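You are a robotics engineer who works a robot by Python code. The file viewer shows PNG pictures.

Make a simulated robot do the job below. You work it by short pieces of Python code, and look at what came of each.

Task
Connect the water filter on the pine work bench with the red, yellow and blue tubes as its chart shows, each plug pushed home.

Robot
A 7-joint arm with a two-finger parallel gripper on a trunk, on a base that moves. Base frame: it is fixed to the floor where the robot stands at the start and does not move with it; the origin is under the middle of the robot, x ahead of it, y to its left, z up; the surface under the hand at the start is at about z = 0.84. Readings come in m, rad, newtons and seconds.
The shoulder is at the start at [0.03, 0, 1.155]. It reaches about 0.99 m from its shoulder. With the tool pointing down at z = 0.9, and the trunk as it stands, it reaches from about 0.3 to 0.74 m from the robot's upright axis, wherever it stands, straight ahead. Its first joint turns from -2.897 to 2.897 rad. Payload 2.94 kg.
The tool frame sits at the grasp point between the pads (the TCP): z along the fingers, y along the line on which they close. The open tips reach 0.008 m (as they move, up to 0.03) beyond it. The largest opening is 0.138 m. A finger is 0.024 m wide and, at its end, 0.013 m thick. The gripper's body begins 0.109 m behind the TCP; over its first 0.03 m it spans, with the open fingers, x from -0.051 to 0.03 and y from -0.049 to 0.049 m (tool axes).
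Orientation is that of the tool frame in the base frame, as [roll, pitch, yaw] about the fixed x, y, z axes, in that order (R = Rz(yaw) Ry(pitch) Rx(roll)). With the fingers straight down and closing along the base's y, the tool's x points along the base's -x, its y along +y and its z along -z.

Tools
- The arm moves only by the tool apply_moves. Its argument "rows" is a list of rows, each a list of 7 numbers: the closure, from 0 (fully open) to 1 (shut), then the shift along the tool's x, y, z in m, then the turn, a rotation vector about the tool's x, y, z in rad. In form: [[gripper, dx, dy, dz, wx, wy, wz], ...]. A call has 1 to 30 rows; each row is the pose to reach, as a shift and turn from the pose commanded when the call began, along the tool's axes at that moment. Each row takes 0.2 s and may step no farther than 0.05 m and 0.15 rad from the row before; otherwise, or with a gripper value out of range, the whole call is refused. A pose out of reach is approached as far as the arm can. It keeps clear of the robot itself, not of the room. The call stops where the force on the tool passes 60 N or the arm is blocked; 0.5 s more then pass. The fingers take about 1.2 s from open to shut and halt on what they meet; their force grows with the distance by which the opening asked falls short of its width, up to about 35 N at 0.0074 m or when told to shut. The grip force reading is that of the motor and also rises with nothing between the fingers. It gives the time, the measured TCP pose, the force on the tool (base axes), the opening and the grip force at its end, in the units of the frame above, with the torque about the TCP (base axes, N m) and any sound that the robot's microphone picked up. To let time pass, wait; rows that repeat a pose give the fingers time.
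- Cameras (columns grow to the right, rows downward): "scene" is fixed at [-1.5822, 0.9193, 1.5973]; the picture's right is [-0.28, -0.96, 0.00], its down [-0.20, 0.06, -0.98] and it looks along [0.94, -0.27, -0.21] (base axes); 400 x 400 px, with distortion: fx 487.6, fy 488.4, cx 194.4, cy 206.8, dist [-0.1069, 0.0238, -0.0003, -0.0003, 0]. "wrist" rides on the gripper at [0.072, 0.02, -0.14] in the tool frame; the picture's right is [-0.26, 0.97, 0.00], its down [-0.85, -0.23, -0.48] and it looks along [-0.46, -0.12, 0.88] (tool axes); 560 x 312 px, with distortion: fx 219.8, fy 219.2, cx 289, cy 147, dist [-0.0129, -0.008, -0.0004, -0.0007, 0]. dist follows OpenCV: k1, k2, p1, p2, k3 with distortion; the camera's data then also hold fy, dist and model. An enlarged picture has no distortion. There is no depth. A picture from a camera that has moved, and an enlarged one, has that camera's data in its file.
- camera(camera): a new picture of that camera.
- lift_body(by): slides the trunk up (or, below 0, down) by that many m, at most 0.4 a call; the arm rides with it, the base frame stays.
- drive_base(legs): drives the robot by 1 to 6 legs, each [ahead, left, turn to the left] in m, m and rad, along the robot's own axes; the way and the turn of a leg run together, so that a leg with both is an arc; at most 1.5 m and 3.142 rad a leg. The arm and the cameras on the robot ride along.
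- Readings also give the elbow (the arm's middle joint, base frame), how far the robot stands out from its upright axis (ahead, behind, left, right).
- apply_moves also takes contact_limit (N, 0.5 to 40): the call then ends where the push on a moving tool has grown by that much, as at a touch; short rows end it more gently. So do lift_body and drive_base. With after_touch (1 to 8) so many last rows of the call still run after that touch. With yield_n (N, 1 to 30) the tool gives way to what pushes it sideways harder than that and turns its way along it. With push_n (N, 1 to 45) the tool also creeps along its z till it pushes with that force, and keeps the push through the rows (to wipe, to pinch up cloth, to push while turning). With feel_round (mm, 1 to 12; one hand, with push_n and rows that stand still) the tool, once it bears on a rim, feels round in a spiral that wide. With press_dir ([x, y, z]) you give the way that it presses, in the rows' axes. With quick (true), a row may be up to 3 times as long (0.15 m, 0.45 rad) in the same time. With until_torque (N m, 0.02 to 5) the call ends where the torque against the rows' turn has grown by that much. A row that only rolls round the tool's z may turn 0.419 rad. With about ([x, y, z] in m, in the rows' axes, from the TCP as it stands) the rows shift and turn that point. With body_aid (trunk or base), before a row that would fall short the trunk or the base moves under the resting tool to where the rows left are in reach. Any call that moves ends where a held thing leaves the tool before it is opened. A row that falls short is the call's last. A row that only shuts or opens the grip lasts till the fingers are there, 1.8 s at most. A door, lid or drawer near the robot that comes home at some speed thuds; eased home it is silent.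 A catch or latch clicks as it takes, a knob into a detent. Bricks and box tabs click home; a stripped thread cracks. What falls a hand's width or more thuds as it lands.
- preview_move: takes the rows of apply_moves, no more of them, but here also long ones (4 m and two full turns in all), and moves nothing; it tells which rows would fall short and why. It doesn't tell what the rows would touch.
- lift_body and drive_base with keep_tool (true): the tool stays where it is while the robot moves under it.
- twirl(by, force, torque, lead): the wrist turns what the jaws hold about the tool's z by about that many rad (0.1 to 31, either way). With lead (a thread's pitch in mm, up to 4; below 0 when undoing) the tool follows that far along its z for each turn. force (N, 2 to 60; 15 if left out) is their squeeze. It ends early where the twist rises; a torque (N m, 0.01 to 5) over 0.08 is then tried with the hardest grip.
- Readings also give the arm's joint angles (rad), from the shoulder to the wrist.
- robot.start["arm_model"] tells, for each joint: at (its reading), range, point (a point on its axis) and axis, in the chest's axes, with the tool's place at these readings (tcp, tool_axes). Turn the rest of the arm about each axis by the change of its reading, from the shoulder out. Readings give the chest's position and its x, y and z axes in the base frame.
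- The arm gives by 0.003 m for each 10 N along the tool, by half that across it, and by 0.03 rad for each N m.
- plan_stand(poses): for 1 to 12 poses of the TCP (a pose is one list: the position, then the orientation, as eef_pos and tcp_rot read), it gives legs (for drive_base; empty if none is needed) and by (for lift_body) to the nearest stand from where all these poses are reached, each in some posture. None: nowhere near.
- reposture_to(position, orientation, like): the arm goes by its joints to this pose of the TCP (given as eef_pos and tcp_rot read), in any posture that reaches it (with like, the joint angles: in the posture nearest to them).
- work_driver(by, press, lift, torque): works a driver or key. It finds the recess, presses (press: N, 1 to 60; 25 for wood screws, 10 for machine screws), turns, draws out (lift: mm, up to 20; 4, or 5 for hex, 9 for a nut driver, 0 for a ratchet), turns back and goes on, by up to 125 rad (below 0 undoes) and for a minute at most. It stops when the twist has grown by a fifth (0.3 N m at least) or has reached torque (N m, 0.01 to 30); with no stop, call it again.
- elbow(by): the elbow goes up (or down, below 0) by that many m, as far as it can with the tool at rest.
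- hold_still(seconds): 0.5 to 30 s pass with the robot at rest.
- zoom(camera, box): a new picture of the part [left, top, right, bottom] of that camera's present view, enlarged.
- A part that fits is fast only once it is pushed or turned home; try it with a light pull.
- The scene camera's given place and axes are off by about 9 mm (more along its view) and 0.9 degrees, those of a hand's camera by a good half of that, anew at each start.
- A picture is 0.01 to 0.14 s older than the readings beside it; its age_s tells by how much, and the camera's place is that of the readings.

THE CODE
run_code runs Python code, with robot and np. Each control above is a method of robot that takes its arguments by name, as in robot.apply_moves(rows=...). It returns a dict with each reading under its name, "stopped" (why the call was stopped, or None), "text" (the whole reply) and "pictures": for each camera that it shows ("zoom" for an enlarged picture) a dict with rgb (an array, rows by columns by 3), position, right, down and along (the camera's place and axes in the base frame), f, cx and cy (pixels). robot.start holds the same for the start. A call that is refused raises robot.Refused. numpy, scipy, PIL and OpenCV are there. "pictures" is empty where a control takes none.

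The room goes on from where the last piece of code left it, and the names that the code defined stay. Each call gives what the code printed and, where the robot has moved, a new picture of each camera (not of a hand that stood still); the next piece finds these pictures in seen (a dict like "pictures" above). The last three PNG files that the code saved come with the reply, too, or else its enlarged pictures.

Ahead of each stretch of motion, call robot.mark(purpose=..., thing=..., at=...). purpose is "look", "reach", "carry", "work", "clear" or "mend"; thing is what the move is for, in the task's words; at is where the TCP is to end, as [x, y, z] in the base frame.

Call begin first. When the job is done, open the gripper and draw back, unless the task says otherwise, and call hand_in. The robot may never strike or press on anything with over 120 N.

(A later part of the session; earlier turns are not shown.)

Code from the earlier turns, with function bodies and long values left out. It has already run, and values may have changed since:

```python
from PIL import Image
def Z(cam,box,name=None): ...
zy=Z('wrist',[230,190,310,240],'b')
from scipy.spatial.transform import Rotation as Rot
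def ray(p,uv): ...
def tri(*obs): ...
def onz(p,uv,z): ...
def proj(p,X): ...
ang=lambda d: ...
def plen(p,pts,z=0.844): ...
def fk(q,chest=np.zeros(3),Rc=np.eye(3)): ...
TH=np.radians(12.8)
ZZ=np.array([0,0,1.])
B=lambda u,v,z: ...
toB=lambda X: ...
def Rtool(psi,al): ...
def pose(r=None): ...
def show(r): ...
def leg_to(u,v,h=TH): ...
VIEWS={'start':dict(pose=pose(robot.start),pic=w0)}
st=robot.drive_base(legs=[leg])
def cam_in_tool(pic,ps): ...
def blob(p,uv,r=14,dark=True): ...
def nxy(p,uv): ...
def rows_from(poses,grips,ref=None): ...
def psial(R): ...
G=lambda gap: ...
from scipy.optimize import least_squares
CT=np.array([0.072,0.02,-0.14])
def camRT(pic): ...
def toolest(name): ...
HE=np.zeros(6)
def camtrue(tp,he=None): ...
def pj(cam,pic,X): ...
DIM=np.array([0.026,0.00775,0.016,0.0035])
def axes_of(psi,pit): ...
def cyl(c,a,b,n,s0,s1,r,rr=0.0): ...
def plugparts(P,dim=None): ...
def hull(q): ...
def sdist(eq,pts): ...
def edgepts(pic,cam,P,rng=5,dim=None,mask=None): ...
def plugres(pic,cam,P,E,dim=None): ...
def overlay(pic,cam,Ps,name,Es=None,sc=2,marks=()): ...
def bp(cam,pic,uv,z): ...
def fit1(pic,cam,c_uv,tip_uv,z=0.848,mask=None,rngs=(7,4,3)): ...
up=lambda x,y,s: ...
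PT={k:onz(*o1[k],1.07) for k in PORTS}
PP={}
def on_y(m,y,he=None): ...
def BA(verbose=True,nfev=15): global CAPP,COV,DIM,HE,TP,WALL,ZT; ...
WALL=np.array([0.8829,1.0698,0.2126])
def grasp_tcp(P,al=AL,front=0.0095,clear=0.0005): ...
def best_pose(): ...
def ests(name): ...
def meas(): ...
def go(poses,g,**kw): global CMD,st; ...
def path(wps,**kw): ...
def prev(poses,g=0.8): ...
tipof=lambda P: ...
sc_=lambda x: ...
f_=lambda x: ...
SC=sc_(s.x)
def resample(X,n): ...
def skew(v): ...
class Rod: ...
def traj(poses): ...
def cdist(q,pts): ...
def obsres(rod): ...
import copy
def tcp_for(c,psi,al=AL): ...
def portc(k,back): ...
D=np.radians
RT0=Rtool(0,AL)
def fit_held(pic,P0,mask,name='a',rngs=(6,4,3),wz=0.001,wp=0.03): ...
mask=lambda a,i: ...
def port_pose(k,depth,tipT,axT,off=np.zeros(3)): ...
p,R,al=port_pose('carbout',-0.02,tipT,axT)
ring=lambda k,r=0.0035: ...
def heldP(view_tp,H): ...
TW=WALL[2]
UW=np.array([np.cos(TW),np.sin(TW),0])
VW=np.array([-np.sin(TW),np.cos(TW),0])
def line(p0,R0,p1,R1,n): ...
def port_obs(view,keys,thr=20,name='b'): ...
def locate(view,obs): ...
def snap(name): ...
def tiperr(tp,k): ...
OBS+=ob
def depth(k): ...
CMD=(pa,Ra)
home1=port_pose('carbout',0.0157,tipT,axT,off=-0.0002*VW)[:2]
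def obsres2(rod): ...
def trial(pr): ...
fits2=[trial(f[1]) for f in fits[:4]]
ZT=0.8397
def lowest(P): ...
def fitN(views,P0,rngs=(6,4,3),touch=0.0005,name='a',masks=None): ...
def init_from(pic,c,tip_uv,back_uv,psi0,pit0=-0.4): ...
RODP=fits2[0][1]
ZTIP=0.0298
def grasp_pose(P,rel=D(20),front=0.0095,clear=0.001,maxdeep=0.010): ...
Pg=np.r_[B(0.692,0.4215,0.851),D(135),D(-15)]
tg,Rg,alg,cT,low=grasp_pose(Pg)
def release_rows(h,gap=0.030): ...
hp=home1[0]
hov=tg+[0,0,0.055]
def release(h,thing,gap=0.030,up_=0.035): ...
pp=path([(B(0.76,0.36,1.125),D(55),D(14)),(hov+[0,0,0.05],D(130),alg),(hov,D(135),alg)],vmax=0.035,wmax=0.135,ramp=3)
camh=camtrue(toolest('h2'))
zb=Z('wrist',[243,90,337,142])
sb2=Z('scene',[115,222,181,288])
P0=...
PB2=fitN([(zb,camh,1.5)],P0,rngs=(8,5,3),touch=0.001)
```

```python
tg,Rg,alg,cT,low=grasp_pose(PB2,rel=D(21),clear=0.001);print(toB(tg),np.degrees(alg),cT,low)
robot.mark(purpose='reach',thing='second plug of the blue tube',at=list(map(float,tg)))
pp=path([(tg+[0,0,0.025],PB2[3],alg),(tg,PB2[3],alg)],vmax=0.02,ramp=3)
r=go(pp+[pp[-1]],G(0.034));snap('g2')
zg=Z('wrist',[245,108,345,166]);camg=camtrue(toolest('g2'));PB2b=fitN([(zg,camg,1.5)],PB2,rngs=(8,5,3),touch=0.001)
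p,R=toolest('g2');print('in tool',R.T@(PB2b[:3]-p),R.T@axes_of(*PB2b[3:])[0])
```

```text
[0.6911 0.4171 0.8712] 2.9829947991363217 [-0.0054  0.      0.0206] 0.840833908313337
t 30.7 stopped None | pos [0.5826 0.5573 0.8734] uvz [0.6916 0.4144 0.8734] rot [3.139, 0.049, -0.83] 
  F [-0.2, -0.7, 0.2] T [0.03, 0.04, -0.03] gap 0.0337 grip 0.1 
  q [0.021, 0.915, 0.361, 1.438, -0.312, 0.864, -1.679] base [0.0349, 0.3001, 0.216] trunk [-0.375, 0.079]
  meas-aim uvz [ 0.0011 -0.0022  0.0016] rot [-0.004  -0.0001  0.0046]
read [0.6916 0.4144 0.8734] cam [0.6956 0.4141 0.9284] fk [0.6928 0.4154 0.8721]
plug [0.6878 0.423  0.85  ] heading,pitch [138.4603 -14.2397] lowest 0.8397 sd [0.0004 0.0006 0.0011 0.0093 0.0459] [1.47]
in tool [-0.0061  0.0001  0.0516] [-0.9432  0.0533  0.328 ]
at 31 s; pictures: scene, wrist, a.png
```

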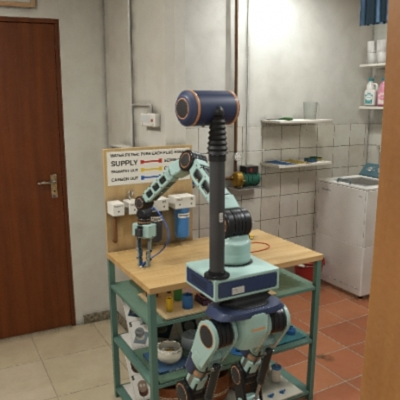

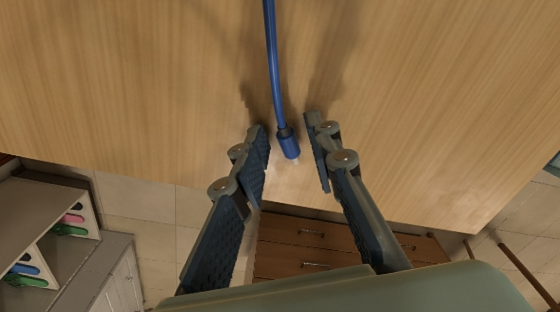

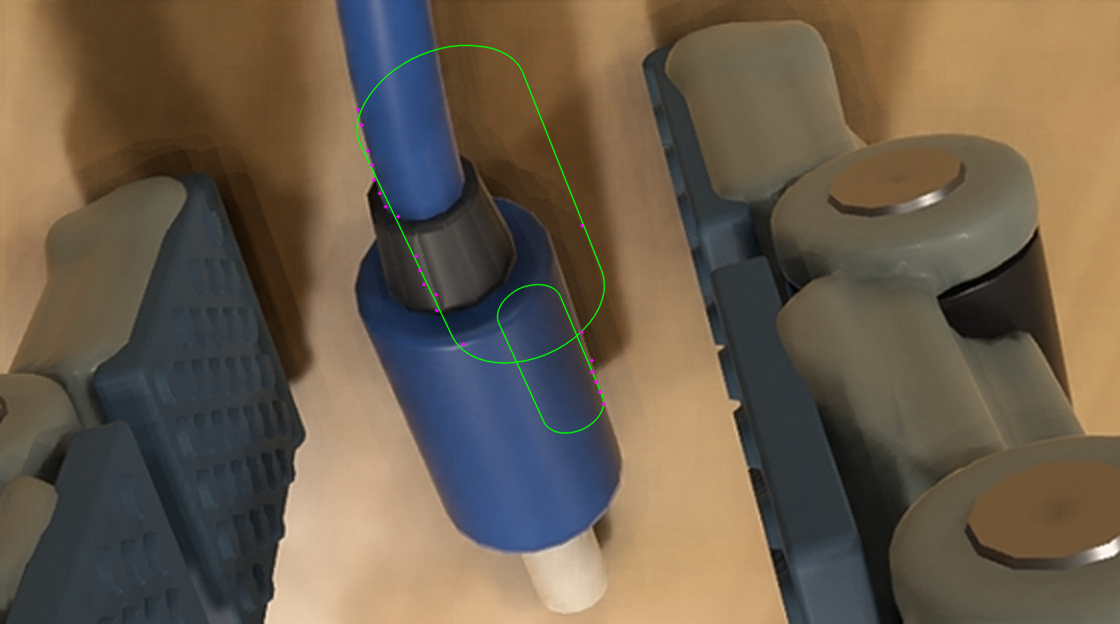

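```python
def snap(name):
    VIEWS[name]=dict(pose=pose(),pic=robot.camera(camera='wrist')['pictures']['wrist']);ests(name)
snap('g2')
HB=[245,112,345,172]
zg=Z('wrist',HB);camg=camtrue(toolest('g2'));PB2b=fitN([(zg,camg,1.5)],PB2,rngs=(10,5,3),touch=0.001)
p,R=toolest('g2');print('in tool',R.T@(PB2b[:3]-p),R.T@axes_of(*PB2b[3:])[0])
```

```text
read [0.6916 0.4144 0.8734] cam [0.6923 0.414  0.8732] fk [0.6928 0.4154 0.8721]
plug [0.6874 0.4218 0.852 ] heading,pitch [132.3257 -18.3414] lowest 0.8403 sd [0.0002 0.0004 0.0008 0.0038 0.0098] [0.3]
in tool [-0.0078  0.0001  0.0217] [-0.932  -0.0056  0.3623]
at 31 s; pictures: a.png
```

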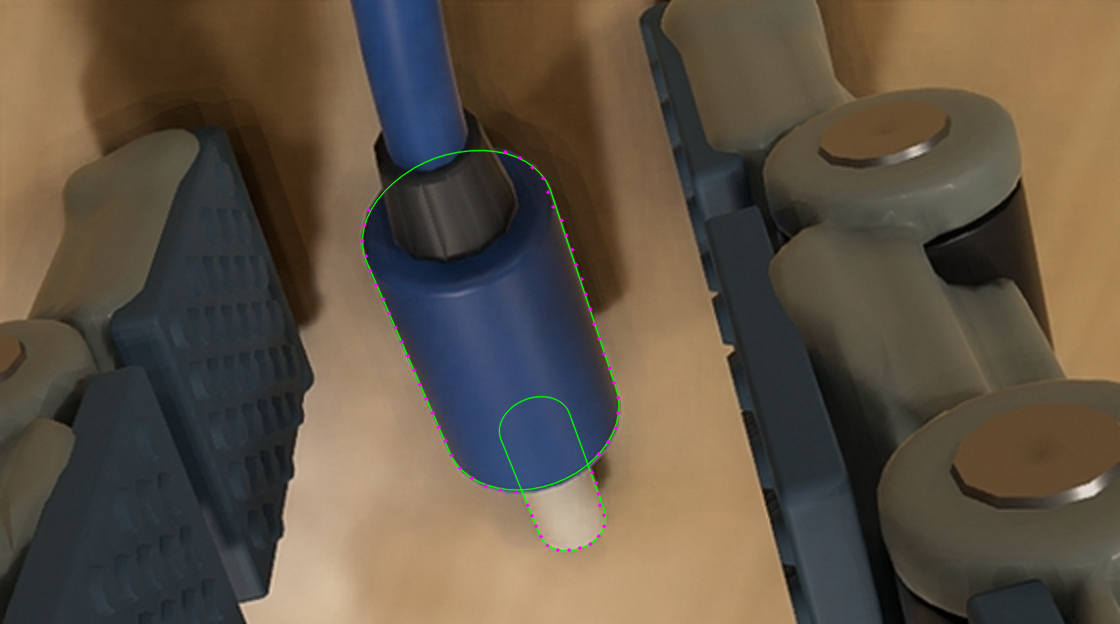

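```python
p,R=CMD;d=-0.0015*R[:,0]
r=go([(p+d,R)]*3,[G(0.022),1,1]);snap('g2c')
zh=Z('wrist',HB)
def H_from(cT,aT): a=RT0@aT;return np.r_[RT0@cT,np.arctan2(a[1],a[0]),np.arcsin(a[2])]
p,R=toolest('g2c');c=R.T@(PB2b[:3]-p);c[1]=0;print(c)
# mask: keep clear of the right finger's edge in the zoom HB
def mk(ymin=100): return lambda a,i:(a[0]<258+ (a[1]-100)*0.16) and (i==1 or a[1]>178 or a[1]<ymin)
H2,tipT,axT=fit_held(zh,H_from(c,R.T@axes_of(*PB2b[3:])[0]),mk(125),rngs=(8,5,3))
```

```text
t 31.8 stopped None | pos [0.5823 0.5599 0.873 ] uvz [0.6919 0.417  0.873 ] rot [3.139, 0.049, -0.83] 
  F [-0.6, 0.4, -0.4] T [-0.02, 0.04, 0.01] gap 0.0146 grip 34.6 
  q [0.017, 0.913, 0.361, 1.442, -0.312, 0.862, -1.676] base [0.0349, 0.3001, 0.216] trunk [-0.375, 0.079]
  meas-aim uvz [ 0.0014 -0.001   0.0013] rot [-0.004  -0.0001  0.0046]
   ['mean force: [0.28, -0.13, -0.03]']
read [0.6919 0.417  0.873 ] cam [0.6916 0.4153 0.8715] fk [0.6916 0.4179 0.8722]
[-0.0061  0.      0.0205]
held: centre [-0.0053  0.0003  0.0207] yaw,pitch [-0.3617 -1.2809] tip [-0.0317  0.0001  0.031 ] res 0.28076393232669616
at 32 s; pictures: scene, wrist, a.png
```

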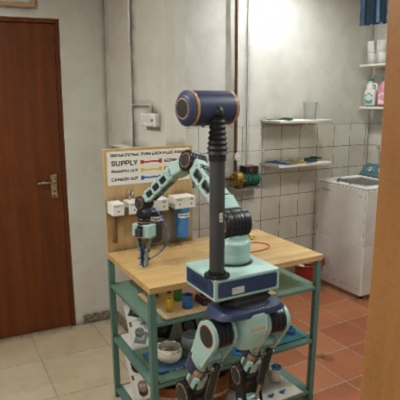

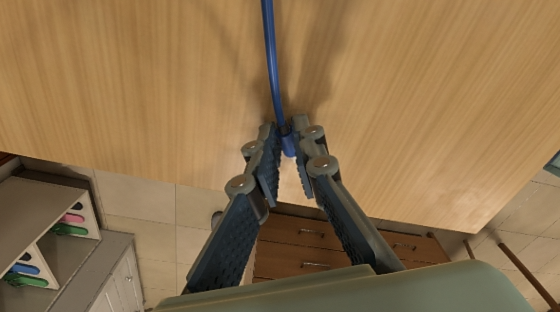

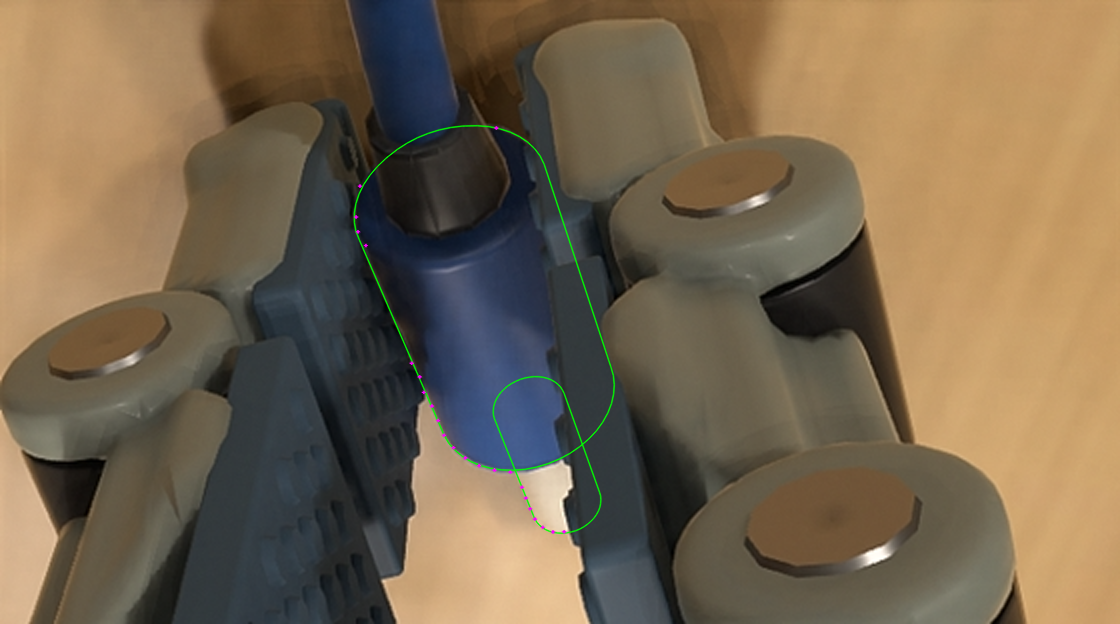

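```python
p,R,al=port_pose('spout',-0.008,tipT,axT);print(toB(p),np.degrees(al))
robot.mark(purpose='carry',thing='second plug of the blue tube, to SPOUT',at=list(map(float,p)))
p0,R0=CMD;ps0,al0=psial(R0)
pp=path([(p0+[0,0,0.04],ps0-0.05,al0),(B(0.72,0.42,1.03),D(75),D(13)),(p-0.05*UW+0.004*VW,TW+0.06,al),(p-0.015*UW,TW,al),(p,TW,al)],vmax=0.03,wmax=0.13,ramp=3);print(len(pp));prev(pp+[port_pose('spout',0.025,tipT,axT)[:2]],1)
r=go(pp+[pp[-1]],1.0)
snap('s1');ob=port_obs('s1',['sedin','sedout','supply']);tp=locate('s1',ob);tiperr(tp,'spout')
zs=Z('wrist',HB);overlay(zs,camtrue(tp),[heldP(tp,H2)],'a',marks=ring('spout',0.0045))
```

```text
[0.8387 0.3797 1.0871] 21.280941848760246
21
every row is in reach
t 36.5 stopped None | pos [0.7327 0.5551 1.0902] uvz [0.8375 0.379  1.0902] rot [-3.139, 0.378, -2.923] 
  F [1.1, -0.4, 0.8] T [0.01, -0.05, 0.02] gap 0.0146 grip 35.1 
  q [-0.211, 0.731, -0.093, 1.103, 0.007, 0.935, 0.148] base [0.0349, 0.3001, 0.216] trunk [-0.375, 0.079]
  meas-aim uvz [-0.0006 -0.0004  0.0031] rot [-0.0009 -0.0069  0.0028]
read [0.8375 0.379  1.0902] cam [0.8389 0.3775 1.0898] fk [0.8387 0.3796 1.0901]
sedin seen-pred [0.9334 2.4325] True
sedout seen-pred [0.6264 3.0286] True
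supply seen-pred [-2.5702  5.5243] True
pose fix [-0.0008  0.0003 -0.0003 -0.0002 -0.      0.0001] res [-0.   0.1 -0.  -0.   0.1 -0.3]
tip to spout mm along, left, up [ 9.11  0.92 -2.84] axis err -0.0026 0.0059
at 37 s; pictures: scene, wrist, b.png, a.png
```

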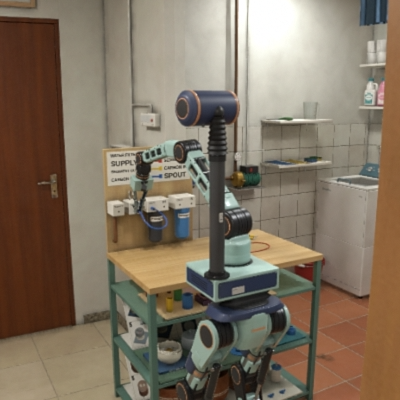

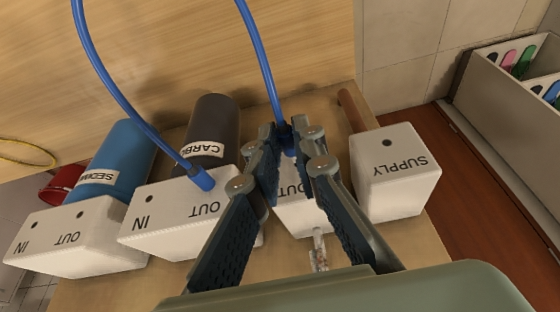

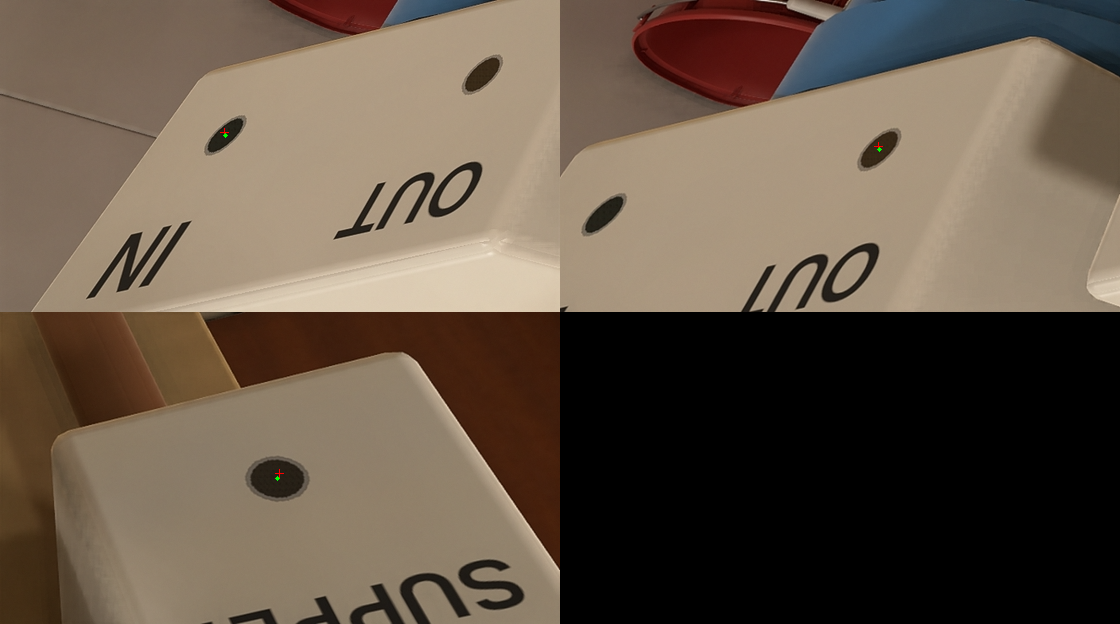

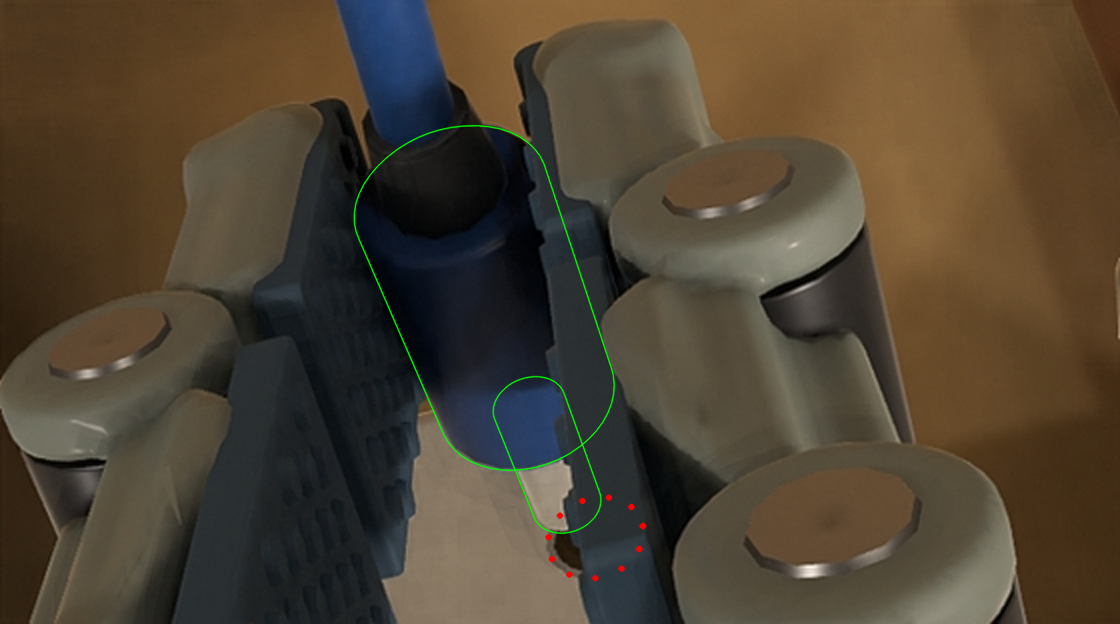

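```python
OBS+=ob;CMD=tp
robot.mark(purpose='work',thing='second plug of the blue tube, into SPOUT',at=list(map(float,port_pose('spout',0.0157,tipT,axT)[0])))
p1_,R1_,_=port_pose('spout',-0.0025,tipT,axT);pp=line(*CMD,p1_,R1_,2)
r=go(pp+[pp[-1]],1.0)
snap('s2');ob=port_obs('s2',['sedin','sedout','carbin','supply'],name=None);tp=locate('s2',ob);tiperr(tp,'spout')
zs=Z('wrist',HB);overlay(zs,camtrue(tp),[heldP(tp,H2)],'a',marks=ring('spout',0.0045))
```

```text
t 37.5 stopped None | pos [0.7397 0.5596 1.0854] uvz [0.8453 0.3818 1.0854] rot [3.138, 0.37, -2.93] 
  F [0.5, 0.8, 0.2] T [0.0, 0.0, -0.03] gap 0.0146 grip 34.4 
  q [-0.209, 0.766, -0.093, 1.051, 0.01, 0.963, 0.155] base [0.0349, 0.3001, 0.216] trunk [-0.375, 0.079]
  meas-aim uvz [ 0.001   0.0017 -0.0017] rot [ 0.003   0.0021 -0.002 ]
read [0.8453 0.3818 1.0854] cam [0.8454 0.3816 1.0864] fk [0.8451 0.381  1.0854]
sedin seen-pred [4.3454 2.0979] True
sedout seen-pred [4.2764 1.8974] True
carbin seen-pred [3.7076 3.0028] True
supply seen-pred [3.3665 2.7726] True
pose fix [-0.0004 -0.0005 -0.0003 -0.0001  0.     -0.0005] res [-0.1 -0.1 -0.2  0.3  0.3 -0.5 -0.1  0.1]
tip to spout mm along, left, up [ 1.94 -1.63  1.58] axis err -0.0091 -0.0023
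at 37 s; pictures: scene, wrist, a.png
```

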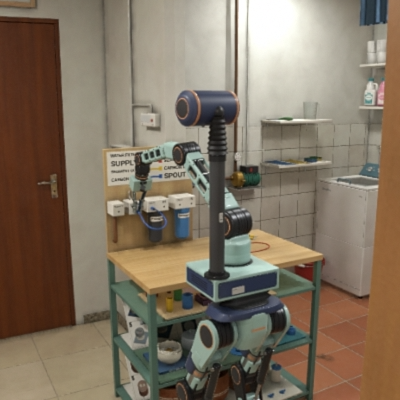

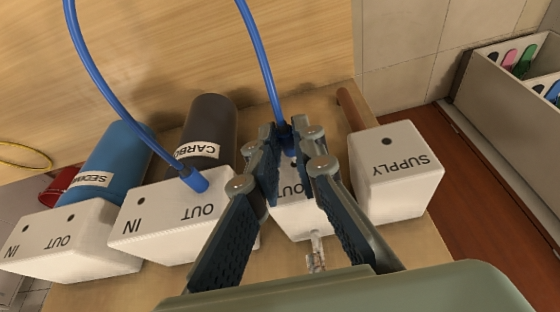

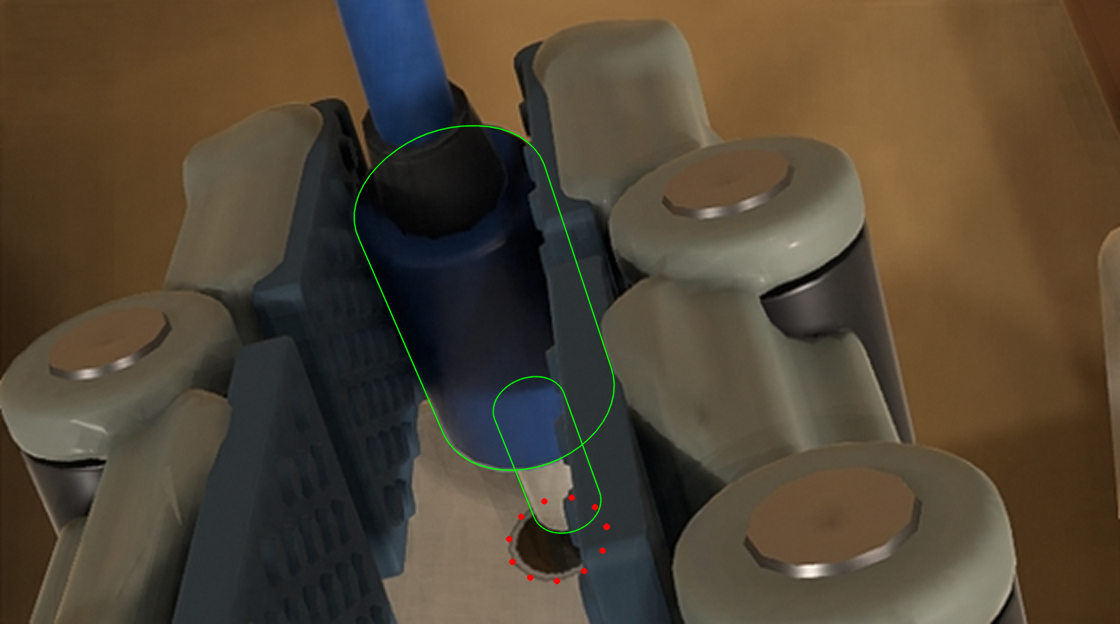

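```python
OBS+=ob;CMD=tp
pp=[port_pose('spout',d,tipT,axT)[:2] for d in (-0.0019,-0.0015,0.001,0.004,0.007,0.010,0.013,0.0165)]
r=go(pp,1.0,contact_limit=8);tiperr(meas(),'spout')
```

```text
t 39.7 stopped stopped in row 8: the force on the tool changed by as much as was asked; the commanded pose now lies on the row's line, as far along as the tool got | pos [0.753  0.5588 1.0867] uvz [0.8581 0.3781 1.0867] rot [3.14, 0.372, -2.93] 
  F [1.6, -0.4, 2.2] T [0.01, -0.13, 0.04] gap 0.0146 grip 34.7 
  q [-0.199, 0.81, -0.089, 0.969, 0.012, 0.997, 0.148] base [0.035, 0.3001, 0.216] trunk [-0.375, 0.079]
  meas-aim uvz [-0.0049 -0.0003 -0.0004] rot [ 0.0016 -0.0003 -0.0027]
   ["stopped in row 8: the force on the tool changed by as much as was asked; the commanded pose now lies on the row's line, as far along as the tool got"]
tip to spout mm along, left, up [-11.56   0.47   0.37] axis err -0.009 0.0006
at 40 s; pictures: scene, wrist
```

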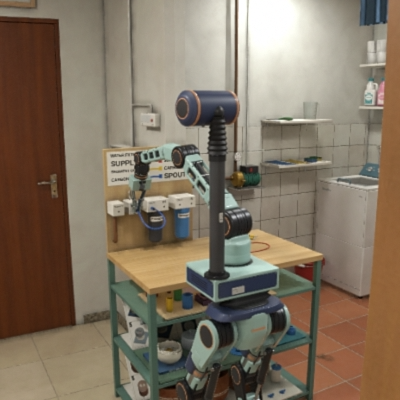

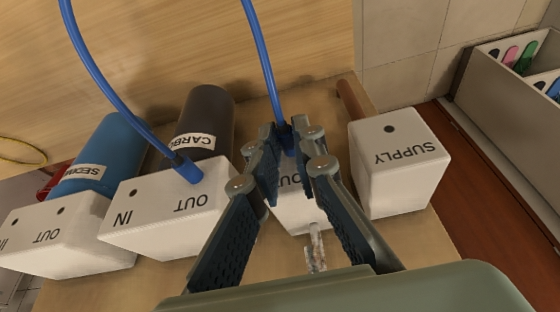

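```python
def press(k,off=np.zeros(3)):
    global CMD
    d0=depth(k);pa,Ra,_=port_pose(k,d0,tipT,axT,off=off);CMD=(pa,Ra)
    n=int(np.ceil((0.0235-d0)/0.0015));r=go([(pa+UW*s,Ra) for s in np.linspace(0,0.0235-d0,n+1)[1:]],1.0,contact_limit=25);tiperr(meas(),k)
    return 'snap' in r['text']
def pull(k,off=np.zeros(3)):
    h=port_pose(k,0.0157,tipT,axT,off=off)[:2]
    r=go([(h[0]+UW*s,h[1]) for s in (0.003,-0.001,-0.003,-0.003,-0.003)],1.0);tiperr(meas(),k);return h
if press('spout'): home2=pull('spout')
zs=Z('wrist',HB);Image.fromarray(zs['rgb']).resize((1120,624),Image.LANCZOS).save('a.png')
sc4=Z('scene',[100,180,200,280]);Image.fromarray(sc4['rgb']).resize((1000,1000),Image.LANCZOS).save('b.png')
```

```text
t 41.6 stopped None | pos [0.7576 0.56   1.0875] uvz [0.8628 0.3782 1.0875] rot [3.14, 0.358, -2.929] 
  F [-15.5, -3.5, 2.0] T [0.0, 0.09, -0.03] gap 0.0146 grip 34.7 
  q [-0.19, 0.853, -0.087, 0.885, 0.016, 1.052, 0.145] base [0.0348, 0.3, 0.216] trunk [-0.375, 0.079]
  meas-aim uvz [-0.0075 -0.0009  0.0011] rot [-0.0014  0.0134 -0.0017]
   ['heard: snap']
tip to spout mm along, left, up [-15.73   0.96  -0.52] axis err -0.008 -0.0134
t 42.7 stopped None | pos [0.7568 0.5606 1.0871] uvz [0.8622 0.379  1.0871] rot [3.138, 0.378, -2.928] 
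  F [6.3, 3.0, 0.6] T [0.06, -0.14, 0.08] gap 0.0146 grip 34.8 
  q [-0.195, 0.819, -0.087, 0.951, 0.014, 1.0, 0.145] base [0.035, 0.3001, 0.216] trunk [-0.375, 0.079]
  meas-aim uvz [ 0.0028 -0.0006  0.0002] rot [ 0.0047 -0.0057  0.    ]
   ['mean force: [5.54, 2.24, 0.68]']
tip to spout mm along, left, up [-15.66   0.5   -0.46] axis err -0.0063 0.0066
at 43 s; pictures: scene, wrist, a.png, b.png
```

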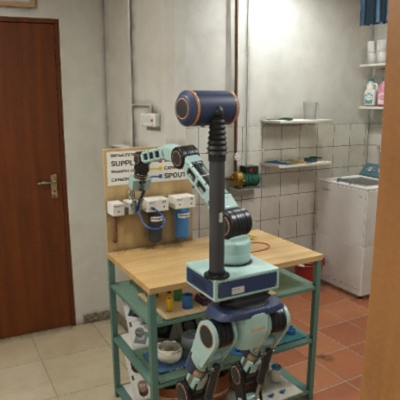

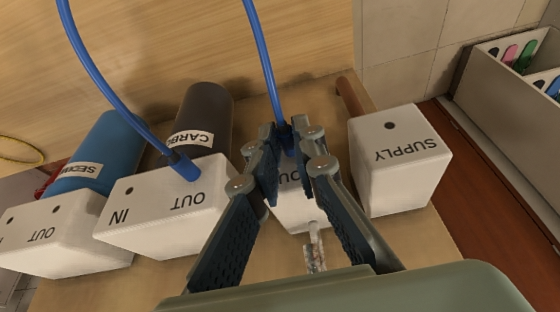

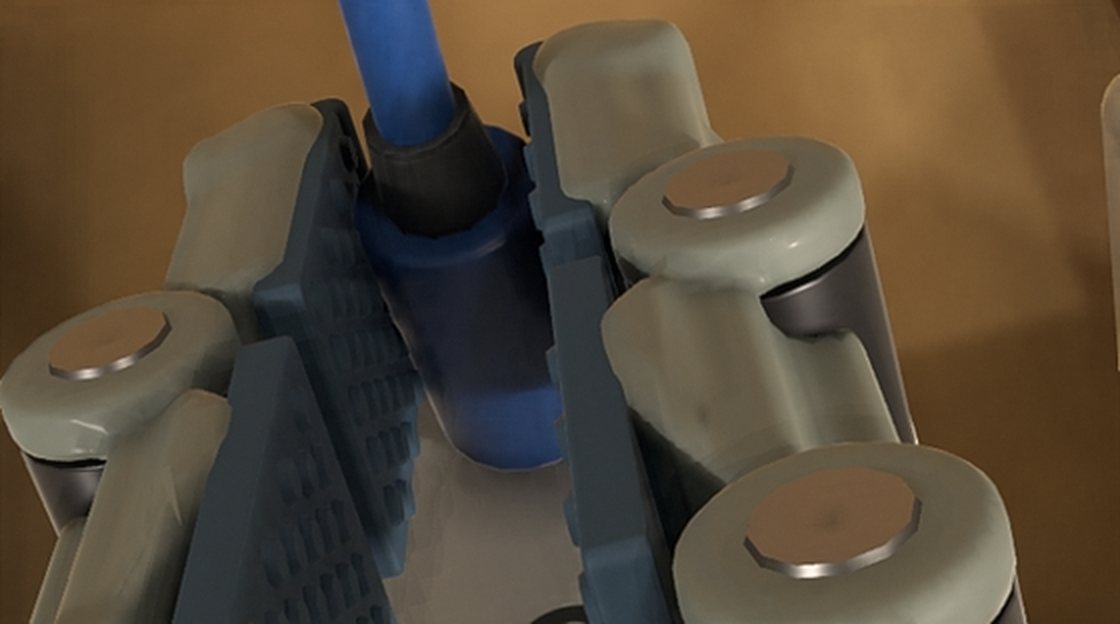

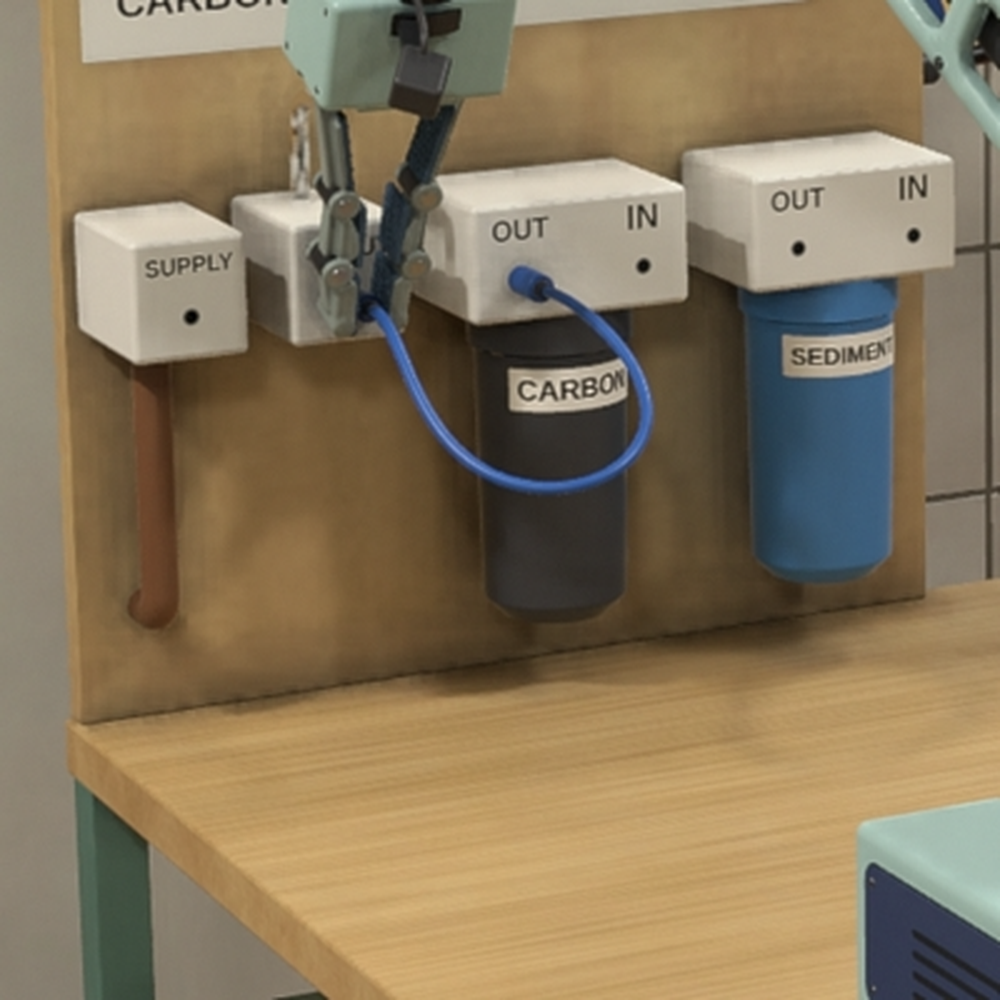

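```python
snap('s3');cams=camtrue(toolest('s3'));wz=Z('wrist',[0,0,330,184])
wpic=VIEWS['s3']['pic'];und=lambda uv:(lambda m:np.array([wz['cx']+wz['f']*m[0],wz['cy']+wz['f']*m[1]]))(nxy(wpic,uv))
wl=np.array([und(q) for q in [(165,150),(140,128),(112,100),(88,68),(72,35),(62,4)]]);wr=np.array([und(q) for q in [(279,118),(271,85),(261,48),(251,18),(245,2)]])
sl=np.array([(555,292),(590,318),(625,355),(646,400),(640,445),(605,475),(555,487),(505,480),(460,455),(425,410),(398,355),(378,315)])/2.5
e0=PT['carbout']-0.034*UW;e1=PT['spout']-0.034*UW;n=24;L=0.362
X0=np.array([e0+(e1-e0)*t-UW*0.15*np.sin(np.pi*t)-ZZ*0.05*np.sin(np.pi*t)**2 for t in np.linspace(0,1,n+1)])
def f(x):
    X=np.r_[[e0],x.reshape(-1,3),[e1]];Xe=np.r_[[e0+UW*L/n],X,[e1+UW*L/n]]
    return np.r_[(np.linalg.norm(np.diff(X,axis=0),axis=1)-L/n)/3e-4,np.diff(Xe,2,axis=0).ravel()/0.003,cdist(pj(SC,sc4,X),sl)/1.0,cdist(pj(cams,wz,X[:11]),wl)/3,cdist(pj(cams,wz,X[-11:]),wr)/3]
s=least_squares(f,X0[1:-1].ravel(),x_scale=1e-3,diff_step=2e-4,max_nfev=40);BLUE=np.r_[[e0],s.x.reshape(-1,3),[e1]];print(np.array([toB(x) for x in BLUE[::2]]).round(3));overlay(sc4,SC,[],'a',marks=BLUE)
R_=BA(verbose=False,nfev=8);print(HE,WALL,toB(PP['yn'][:3]),np.degrees(PP['yn'][3]))
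def Rroll(psi,al,be):
    return Rot.from_rotvec(be*np.array([np.cos(psi),np.sin(psi),0])).as_matrix()@Rtool(psi,al)
for al_,be in [(12,7),(12,-7),(20,0),(14,9)]:
    R=Rroll(PP['yn'][3],D(al_),D(be));t=PP['yn'][:3]-R@np.array([-0.003,0,0.027]);w=t-0.272*R[:,2];print(al_,be,'wrist',toB(w),'dist',np.linalg.norm(w-B(0.15,toB(w)[1],1.155)))
    print(robot.plan_stand(poses=[[*map(float,t),*map(float,Rot.from_matrix(R).as_euler('xyz'))]])['text'])
```

```text
read [0.8622 0.379  1.0871] cam [0.8624 0.3798 1.0875] fk [0.8623 0.3789 1.0874]
[[0.853 0.287 1.07 ]
 [0.823 0.281 1.065]
 [0.795 0.277 1.056]
 [0.768 0.277 1.043]
 [0.742 0.284 1.03 ]
 [0.721 0.301 1.017]
 [0.714 0.328 1.007]
 [0.725 0.356 1.007]
 [0.748 0.374 1.015]
 [0.774 0.38  1.028]
 [0.799 0.382 1.044]
 [0.825 0.381 1.06 ]
 [0.854 0.38  1.07 ]]
[ 0.0007  0.0009 -0.0005  0.0048  0.0064  0.0124] [0.8842 1.0697 0.215 ] [ 0.8263 -0.2801  0.847 ] -125.82422752843713
12 7 wrist [ 0.8517 -0.2104  1.1366] dist 0.7019178952319991
legs: [[0.6, -1.05, 0.0]]
by: 0.0
12 -7 wrist [ 0.8987 -0.2638  1.1366] dist 0.7489215316626476
legs: [[0.525, -1.05, 0.0]]
by: 0.0
20 0 wrist [ 0.9052 -0.2107  1.1269] dist 0.755712080881249
legs: [[0.675, -1.05, 0.0]]
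by: 0.0
14 9 wrist [ 0.8529 -0.1964  1.1328] dist 0.7032267253737744
legs: [[0.675, -1.05, 0.0]]
by: 0.0
at 43 s; pictures: scene, wrist, a.png
```

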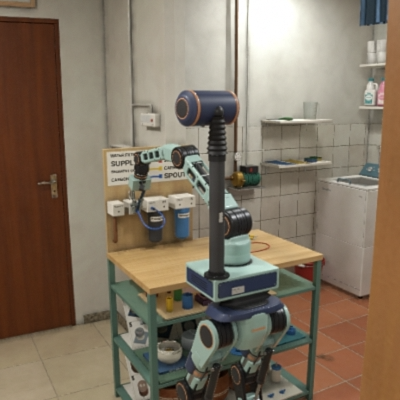

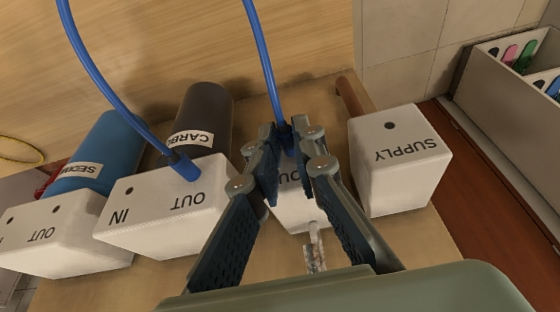

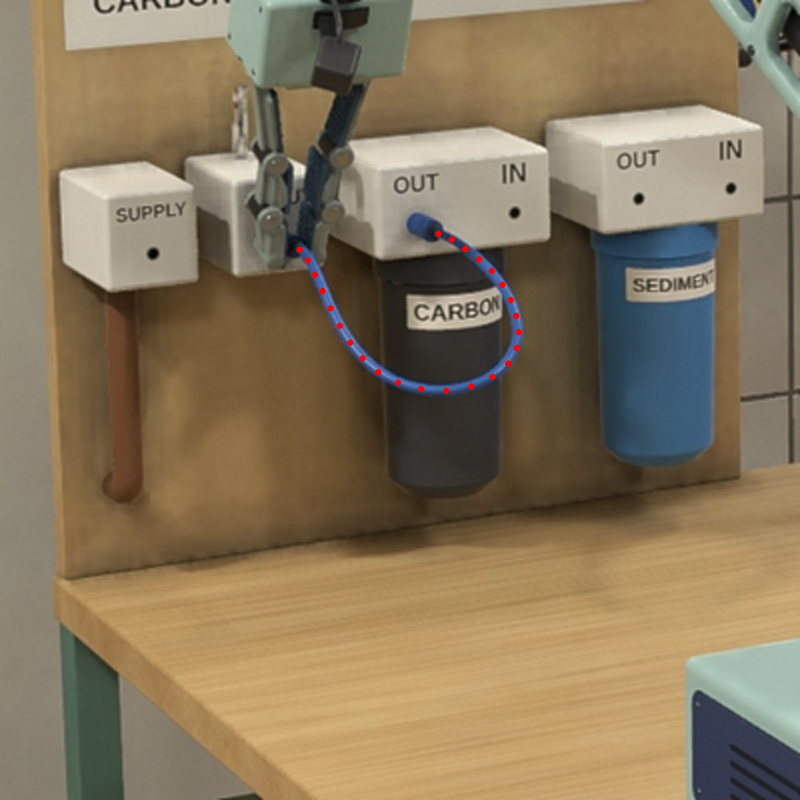

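```python
bx,by,bh=st['robot x, y, heading'];bnow=np.array([bx,by,0]);print(toB(bnow))
def prev_from(u,v,poses,dz=0):
    sh=bnow-B(u,v,0)-ZZ*dz;prev([(p+sh,R) for p,R in poses])
psY=PP['yn'][3]
for u,al_,be in [(0.12,12,7),(0.11,12,7),(0.12,14,7),(0.10,12,8)]:
    R=Rroll(psY,D(al_),D(be));t=PP['yn'][:3]-R@np.array([-0.003,0,0.027]);print(u,al_,be,end=' ')
    prev_from(u,-0.21,[(B(0.70,-0.2,1.15),Rtool(D(-40),D(15))),(t+[0,0,0.08],R),(t,R)])
R=Rtool(TW,D(12));t=PT['sedout']+0.024*UW-R@np.array([-0.031,0,0.033])
for dz in (0,0.06): prev_from(0.12,0.16,[(t-0.1*UW+[0,0,0.1],R),(t,R)],dz)
cam0=camtrue(TP['start'])
ypx=[(231,139),(255,143),(280,145),(330,143),(380,144),(420,155),(448,175),(459,200),(452,226),(425,241),(390,246),(350,242),(300,224),(255,202),(232,192),(212,185)]
XY=np.array([bp(cam0,zy,q,0.8435) for q in ypx]);print(toB(XY[7]))
rodY=Rod(XY,PP['yn'][3],PP['yf'][3]).set(**RODP);print(rodY.l*rodY.n)
def lin(wps,step=0.02):
    out=[wps[0]]
    for (c0,p0),(c1,p1) in zip(wps[:-1],wps[1:]):
        n=int(max(np.linalg.norm(c1-c0)/step,abs(p1-p0)/0.1,1))+1;out+=[(c0+(c1-c0)*k/n,p0+(p1-p0)*k/n) for k in range(1,n+1)]
    return out
c0=PP['yn'][:3]
for zc in (1.16,1.20,1.24):
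    r_=rodY.reset(c0,psY).follow(lin([(c0,psY),(c0+[0,0,0.05],psY),(B(0.76,-0.24,zc),D(-30)),(B(0.74,-0.24,zc),TW)]),1);print(zc,r_.plug(),toB(r_.x[-1]))
```

```text
[0.1006 0.2849 0.    ]
0.12 12 7 every row is in reach
0.11 12 7 every row is in reach
0.12 14 7 every row is in reach
0.1 12 8 would fall short: row 2, 3 (row 2: the arm is stretched; short by 0.006 m and 0.035 rad; no clear posture reaches the last pose from here; it does with the base 0.1 m ahead and 0.0 to the left; it does with the tool turned by [0.035, -0.244, 0.07] rad about the base axes; with body_aid the robot looks for a place from which the rows are in reach)
every row is in reach
every row is in reach
[ 0.9588 -0.1708  0.8435]
0.35681223998432465
1.16 [  0.6849  -0.1924   0.8681  47.2965 -66.622 ] [ 0.6924 -0.1843  0.8424]
1.2 [  0.657   -0.2094   0.8924  67.4819 -77.719 ] [ 0.6592 -0.2039  0.865 ]
1.24 [  0.657   -0.2094   0.9324  67.4818 -77.719 ] [ 0.6592 -0.2039  0.905 ]
at 43 s; pictures: scene, wrist
```

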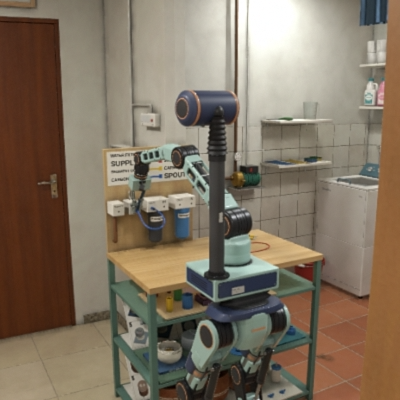

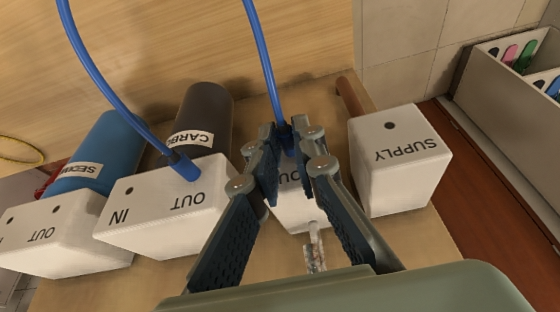

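```python
def boxd(X,lo,hi): return np.linalg.norm(np.maximum(0,np.maximum(np.array(lo)-X,X-np.array(hi))),axis=1)
def gripclear(tp,X,fingers=True,gap=0.034):
    p,R=tp;Y=(X-p)@R;o={}
    o['body']=boxd(Y,[-0.052,-0.052,-0.185],[0.032,0.052,-0.105]).min();o['cam']=boxd(Y,[0.03,0.0,-0.19],[0.097,0.04,-0.122]).min()
    o['wrist']=boxd(Y,[-0.045,-0.045,-0.32],[0.045,0.045,-0.185]).min()
    if fingers: o['fing']=boxd(Y,[-0.015,-gap/2-0.026,-0.109],[0.015,gap/2+0.026,0.03]).min()
    return {k:round(float(v)-0.003,3) for k,v in o.items()}
BLUEf=resample(BLUE,100)[0]
rY=copy.deepcopy(rodY.reset(c0,psY).follow(lin([(c0,psY),(c0+[0,0,0.05],psY),(B(0.76,-0.24,1.21),D(-30)),(B(0.74,-0.24,1.21),TW)]),1))
def land(rbase,wps,k):
    r_=copy.deepcopy(rbase);c,ps=wps[0]
    for i in range(3): r_.x+=c-r_.c;r_.c=c;r_.step(c,r_.psi,fric=False)
    r_.follow(lin([(c,r_.psi)]+wps+[(portc(k,0.05),TW),(portc(k,0),TW)]),2);pl=r_.plug()
    P=np.r_[B(*pl[:3]),D(pl[3])+TH,D(pl[4])];return r_,P
for nm,wps in {'a':[(B(0.74,0.13,1.21),TW),(B(0.78,0.13,1.10),TW)],'b':[(B(0.68,0.13,1.21),TW),(B(0.72,0.13,1.10),TW)],'c':[(B(0.68,0.03,1.21),TW),(B(0.72,0.05,1.10),TW)],
               'd':[(B(0.68,0.13,1.21),TW+0.6),(B(0.72,0.13,1.10),TW+0.6)],'e':[(B(0.68,0.08,1.21),TW),(B(0.70,0.08,1.04),TW)],'f':[(B(0.80,0.13,1.21),TW),(B(0.83,0.13,1.10),TW)]}.items():
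    r_,P=land(rY,wps,'sedout');tg,Rg,alg,cT,low=grasp_pose(P,rel=max(D(20),-P[4]))
    print(nm,r_.plug().round(3),'blue',gripclear((tg,Rg),BLUEf),'own',gripclear((tg,Rg),resample(r_.x[:20],80)[0],False))
```

```text
a [  0.688   0.154   0.854 136.318 -26.004] blue {'body': 0.075, 'cam': 0.153, 'wrist': 0.088, 'fing': 0.105} own {'body': 0.08, 'cam': 0.035, 'wrist': 0.068}
b [  0.633   0.161   0.853 156.594 -24.827] blue {'body': 0.101, 'cam': 0.152, 'wrist': 0.11, 'fing': 0.119} own {'body': 0.103, 'cam': 0.069, 'wrist': 0.126}
c [   0.632    0.081    0.861 -155.291  -45.319] blue {'body': 0.164, 'cam': 0.153, 'wrist': 0.161, 'fing': 0.186} own {'body': -0.003, 'cam': -0.003, 'wrist': 0.024}
d [   0.626    0.118    0.853 -187.142  -23.698] blue {'body': 0.136, 'cam': 0.173, 'wrist': 0.141, 'fing': 0.157} own {'body': 0.104, 'cam': 0.066, 'wrist': 0.126}
e [   0.625    0.127    0.853 -190.359  -24.041] blue {'body': 0.129, 'cam': 0.17, 'wrist': 0.135, 'fing': 0.149} own {'body': 0.104, 'cam': 0.067, 'wrist': 0.127}
f [  0.731   0.149   0.859  95.667 -41.161] blue {'body': 0.075, 'cam': 0.166, 'wrist': 0.085, 'fing': 0.126} own {'body': 0.021, 'cam': 0.023, 'wrist': 0.023}
at 43 s; pictures: none, as the robot has not moved
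```

```python
p,R=home2;al=psial(R)[1];e=B(0.75,0.29,1.16)
robot.mark(purpose='clear',thing='second plug of the blue tube',at=list(map(float,e)))
pp=path([(p-R[:,2]*0.04,TW,al),(e,D(-35),D(16))],start=home2,vmax=0.035,ramp=3)
r=go([home2]*3+pp,[1.0]+[G(0.028)]*(2+len(pp)))
def drive(u,v,h=None):
    global st,CMD
    b0=st['robot x, y, heading'];c0=np.array(st['chest position']);A0=np.array(st['chest axes']).T
    leg=leg_to(u,v,TW if h is None else h);print('leg',leg)
    st=robot.drive_base(legs=[leg]);show(st);print('base uv',toB(np.r_[st['robot x, y, heading'][:2],0]))
    CMD=meas()
robot.mark(purpose='reach',thing='first plug of the yellow tube',at=list(map(float,PP['yn'][:3]+[0,0,0.026])))
drive(0.118,-0.21)
```

```text
t 46.2 stopped None | pos [0.6669 0.4457 1.1618] uvz [0.7491 0.2869 1.1618] rot [3.14, 0.279, 2.532] 
  F [-0.3, -0.6, 0.2] T [-0.02, -0.01, -0.03] gap 0.0283 grip 0.0 
  q [-0.312, 0.571, -0.34, 1.176, -0.033, 1.237, 0.874] base [0.0349, 0.3001, 0.216] trunk [-0.375, 0.079]
  meas-aim uvz [-0.0007 -0.003   0.0009] rot [ 0.0014 -0.0007  0.0017]
leg [0.0214196629130616, -0.4947554731731843, -0.001116471384597667]
t 51.0 stopped None | pos [ 0.7961 -0.0435  1.1608] uvz [ 0.7667 -0.2188  1.1608] rot [3.14, 0.279, 2.532] 
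  F [0.1, 0.5, -0.7] T [0.0, 0.01, 0.01] gap 0.0283 grip 0.1 
  q [-0.312, 0.571, -0.34, 1.175, -0.033, 1.237, 0.873] base [0.1666, -0.1876, 0.209] trunk [-0.375, 0.079]
base uv [ 0.1209 -0.2198  0.    ]
at 51 s; pictures: scene, wrist
```

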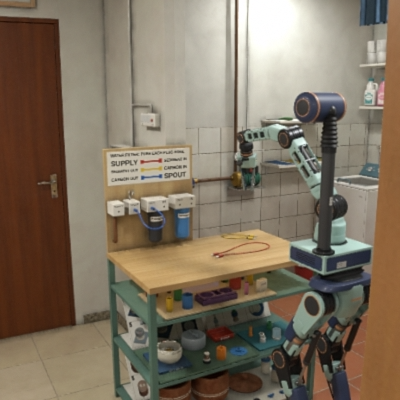

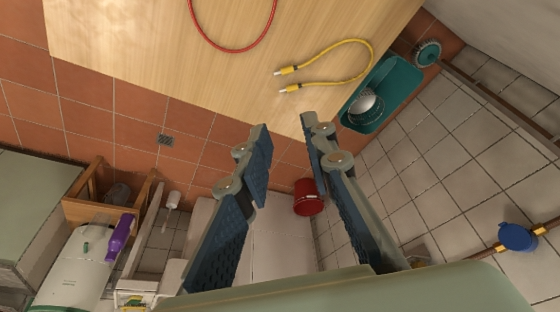

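```python
snap('y0');camy=camtrue(toolest('y0'));zy0=Z('wrist',[245,52,339,104])
def fit_flat(pic,c,P0,rngs=(8,5,3),name='a'):
    P=P0.copy()
    for rg in rngs:
        E=edgepts(pic,c,P,rg)
        P=least_squares(lambda x:np.r_[plugres(pic,c,x,E)/2,(x[2]-ZT-DIM[1])/0.0005,x[4]/0.01],P,loss='soft_l1',f_scale=0.7,x_scale=[1e-3]*3+[.02]*2).x
    print('plug',toB(P[:3]),np.degrees(P[3:]),'res',np.median(np.abs(plugres(pic,c,P,E))));return P,E
Yn,En=fit_flat(zy0,camy,PP['yn']);Yf,Ef=fit_flat(zy0,camy,PP['yf']);overlay(zy0,camy,[Yn,Yf],'a',[En,Ef])
def grasp_roll(P,al,be,front=0.0095,clear=0.0005,gap=0.016):
    R=Rroll(P[3],al,be);aT=R.T@axes_of(P[3],P[4])[0];best=None
    for deep in np.arange(-0.002,0.0101,0.0002):
        xc=(front-(-0.012*aT[0]+deep*aT[2]))/(-aT[0]);t=P[:3]-R@np.array([xc,0,ZTIP-deep])
        low=min((t+R@np.array([x,y,ZTIP]))[2] for x in (-.012,.012) for y in (-gap/2-0.011,gap/2+0.011))
        if low>=ZT+clear or best is None: best=(t,R,np.array([xc,0,ZTIP-deep]),low)
    return best
for al_,be in [(12,7),(12,5),(13,6),(14,7),(11,4)]:
    t,R,cT,low=grasp_roll(Yn,D(al_),D(be));w=t-0.272*R[:,2];sh=np.array(st['chest position'])+0.03*np.array(st['chest axes'][0])
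    print(al_,be,toB(t),cT,'wrist dist',np.linalg.norm(w-sh).round(4),end=' ');prev([(t+[0,0,0.06],R),(t,R)])
```

```text
read [ 0.7667 -0.2188  1.1608] cam [ 0.7674 -0.2182  1.1608] fk [ 0.768  -0.2192  1.161 ]
plug [ 0.8279 -0.2804  0.8471] [-125.13     -0.0144] res 0.2593309183582022
plug [ 0.8555 -0.3111  0.847 ] [-125.1017   -0.0214] res 0.4309543369079165
12 7 [ 0.8319 -0.2723  0.8739] [-0.0026  0.      0.0282] wrist dist 0.7015 every row is in reach
12 5 [ 0.8326 -0.273   0.8734] [-0.0028  0.      0.0276] wrist dist 0.7083 every row is in reach
13 6 [ 0.8326 -0.2724  0.8736] [-0.0027  0.      0.028 ] wrist dist 0.7088 every row is in reach
14 7 [ 0.8326 -0.2717  0.874 ] [-0.0025  0.      0.0286] wrist dist 0.7094 every row is in reach
11 4 [ 0.8326 -0.2737  0.873 ] [-0.0029  0.      0.027 ] wrist dist 0.7078 every row is in reach
at 51 s; pictures: scene, wrist, a.png
```

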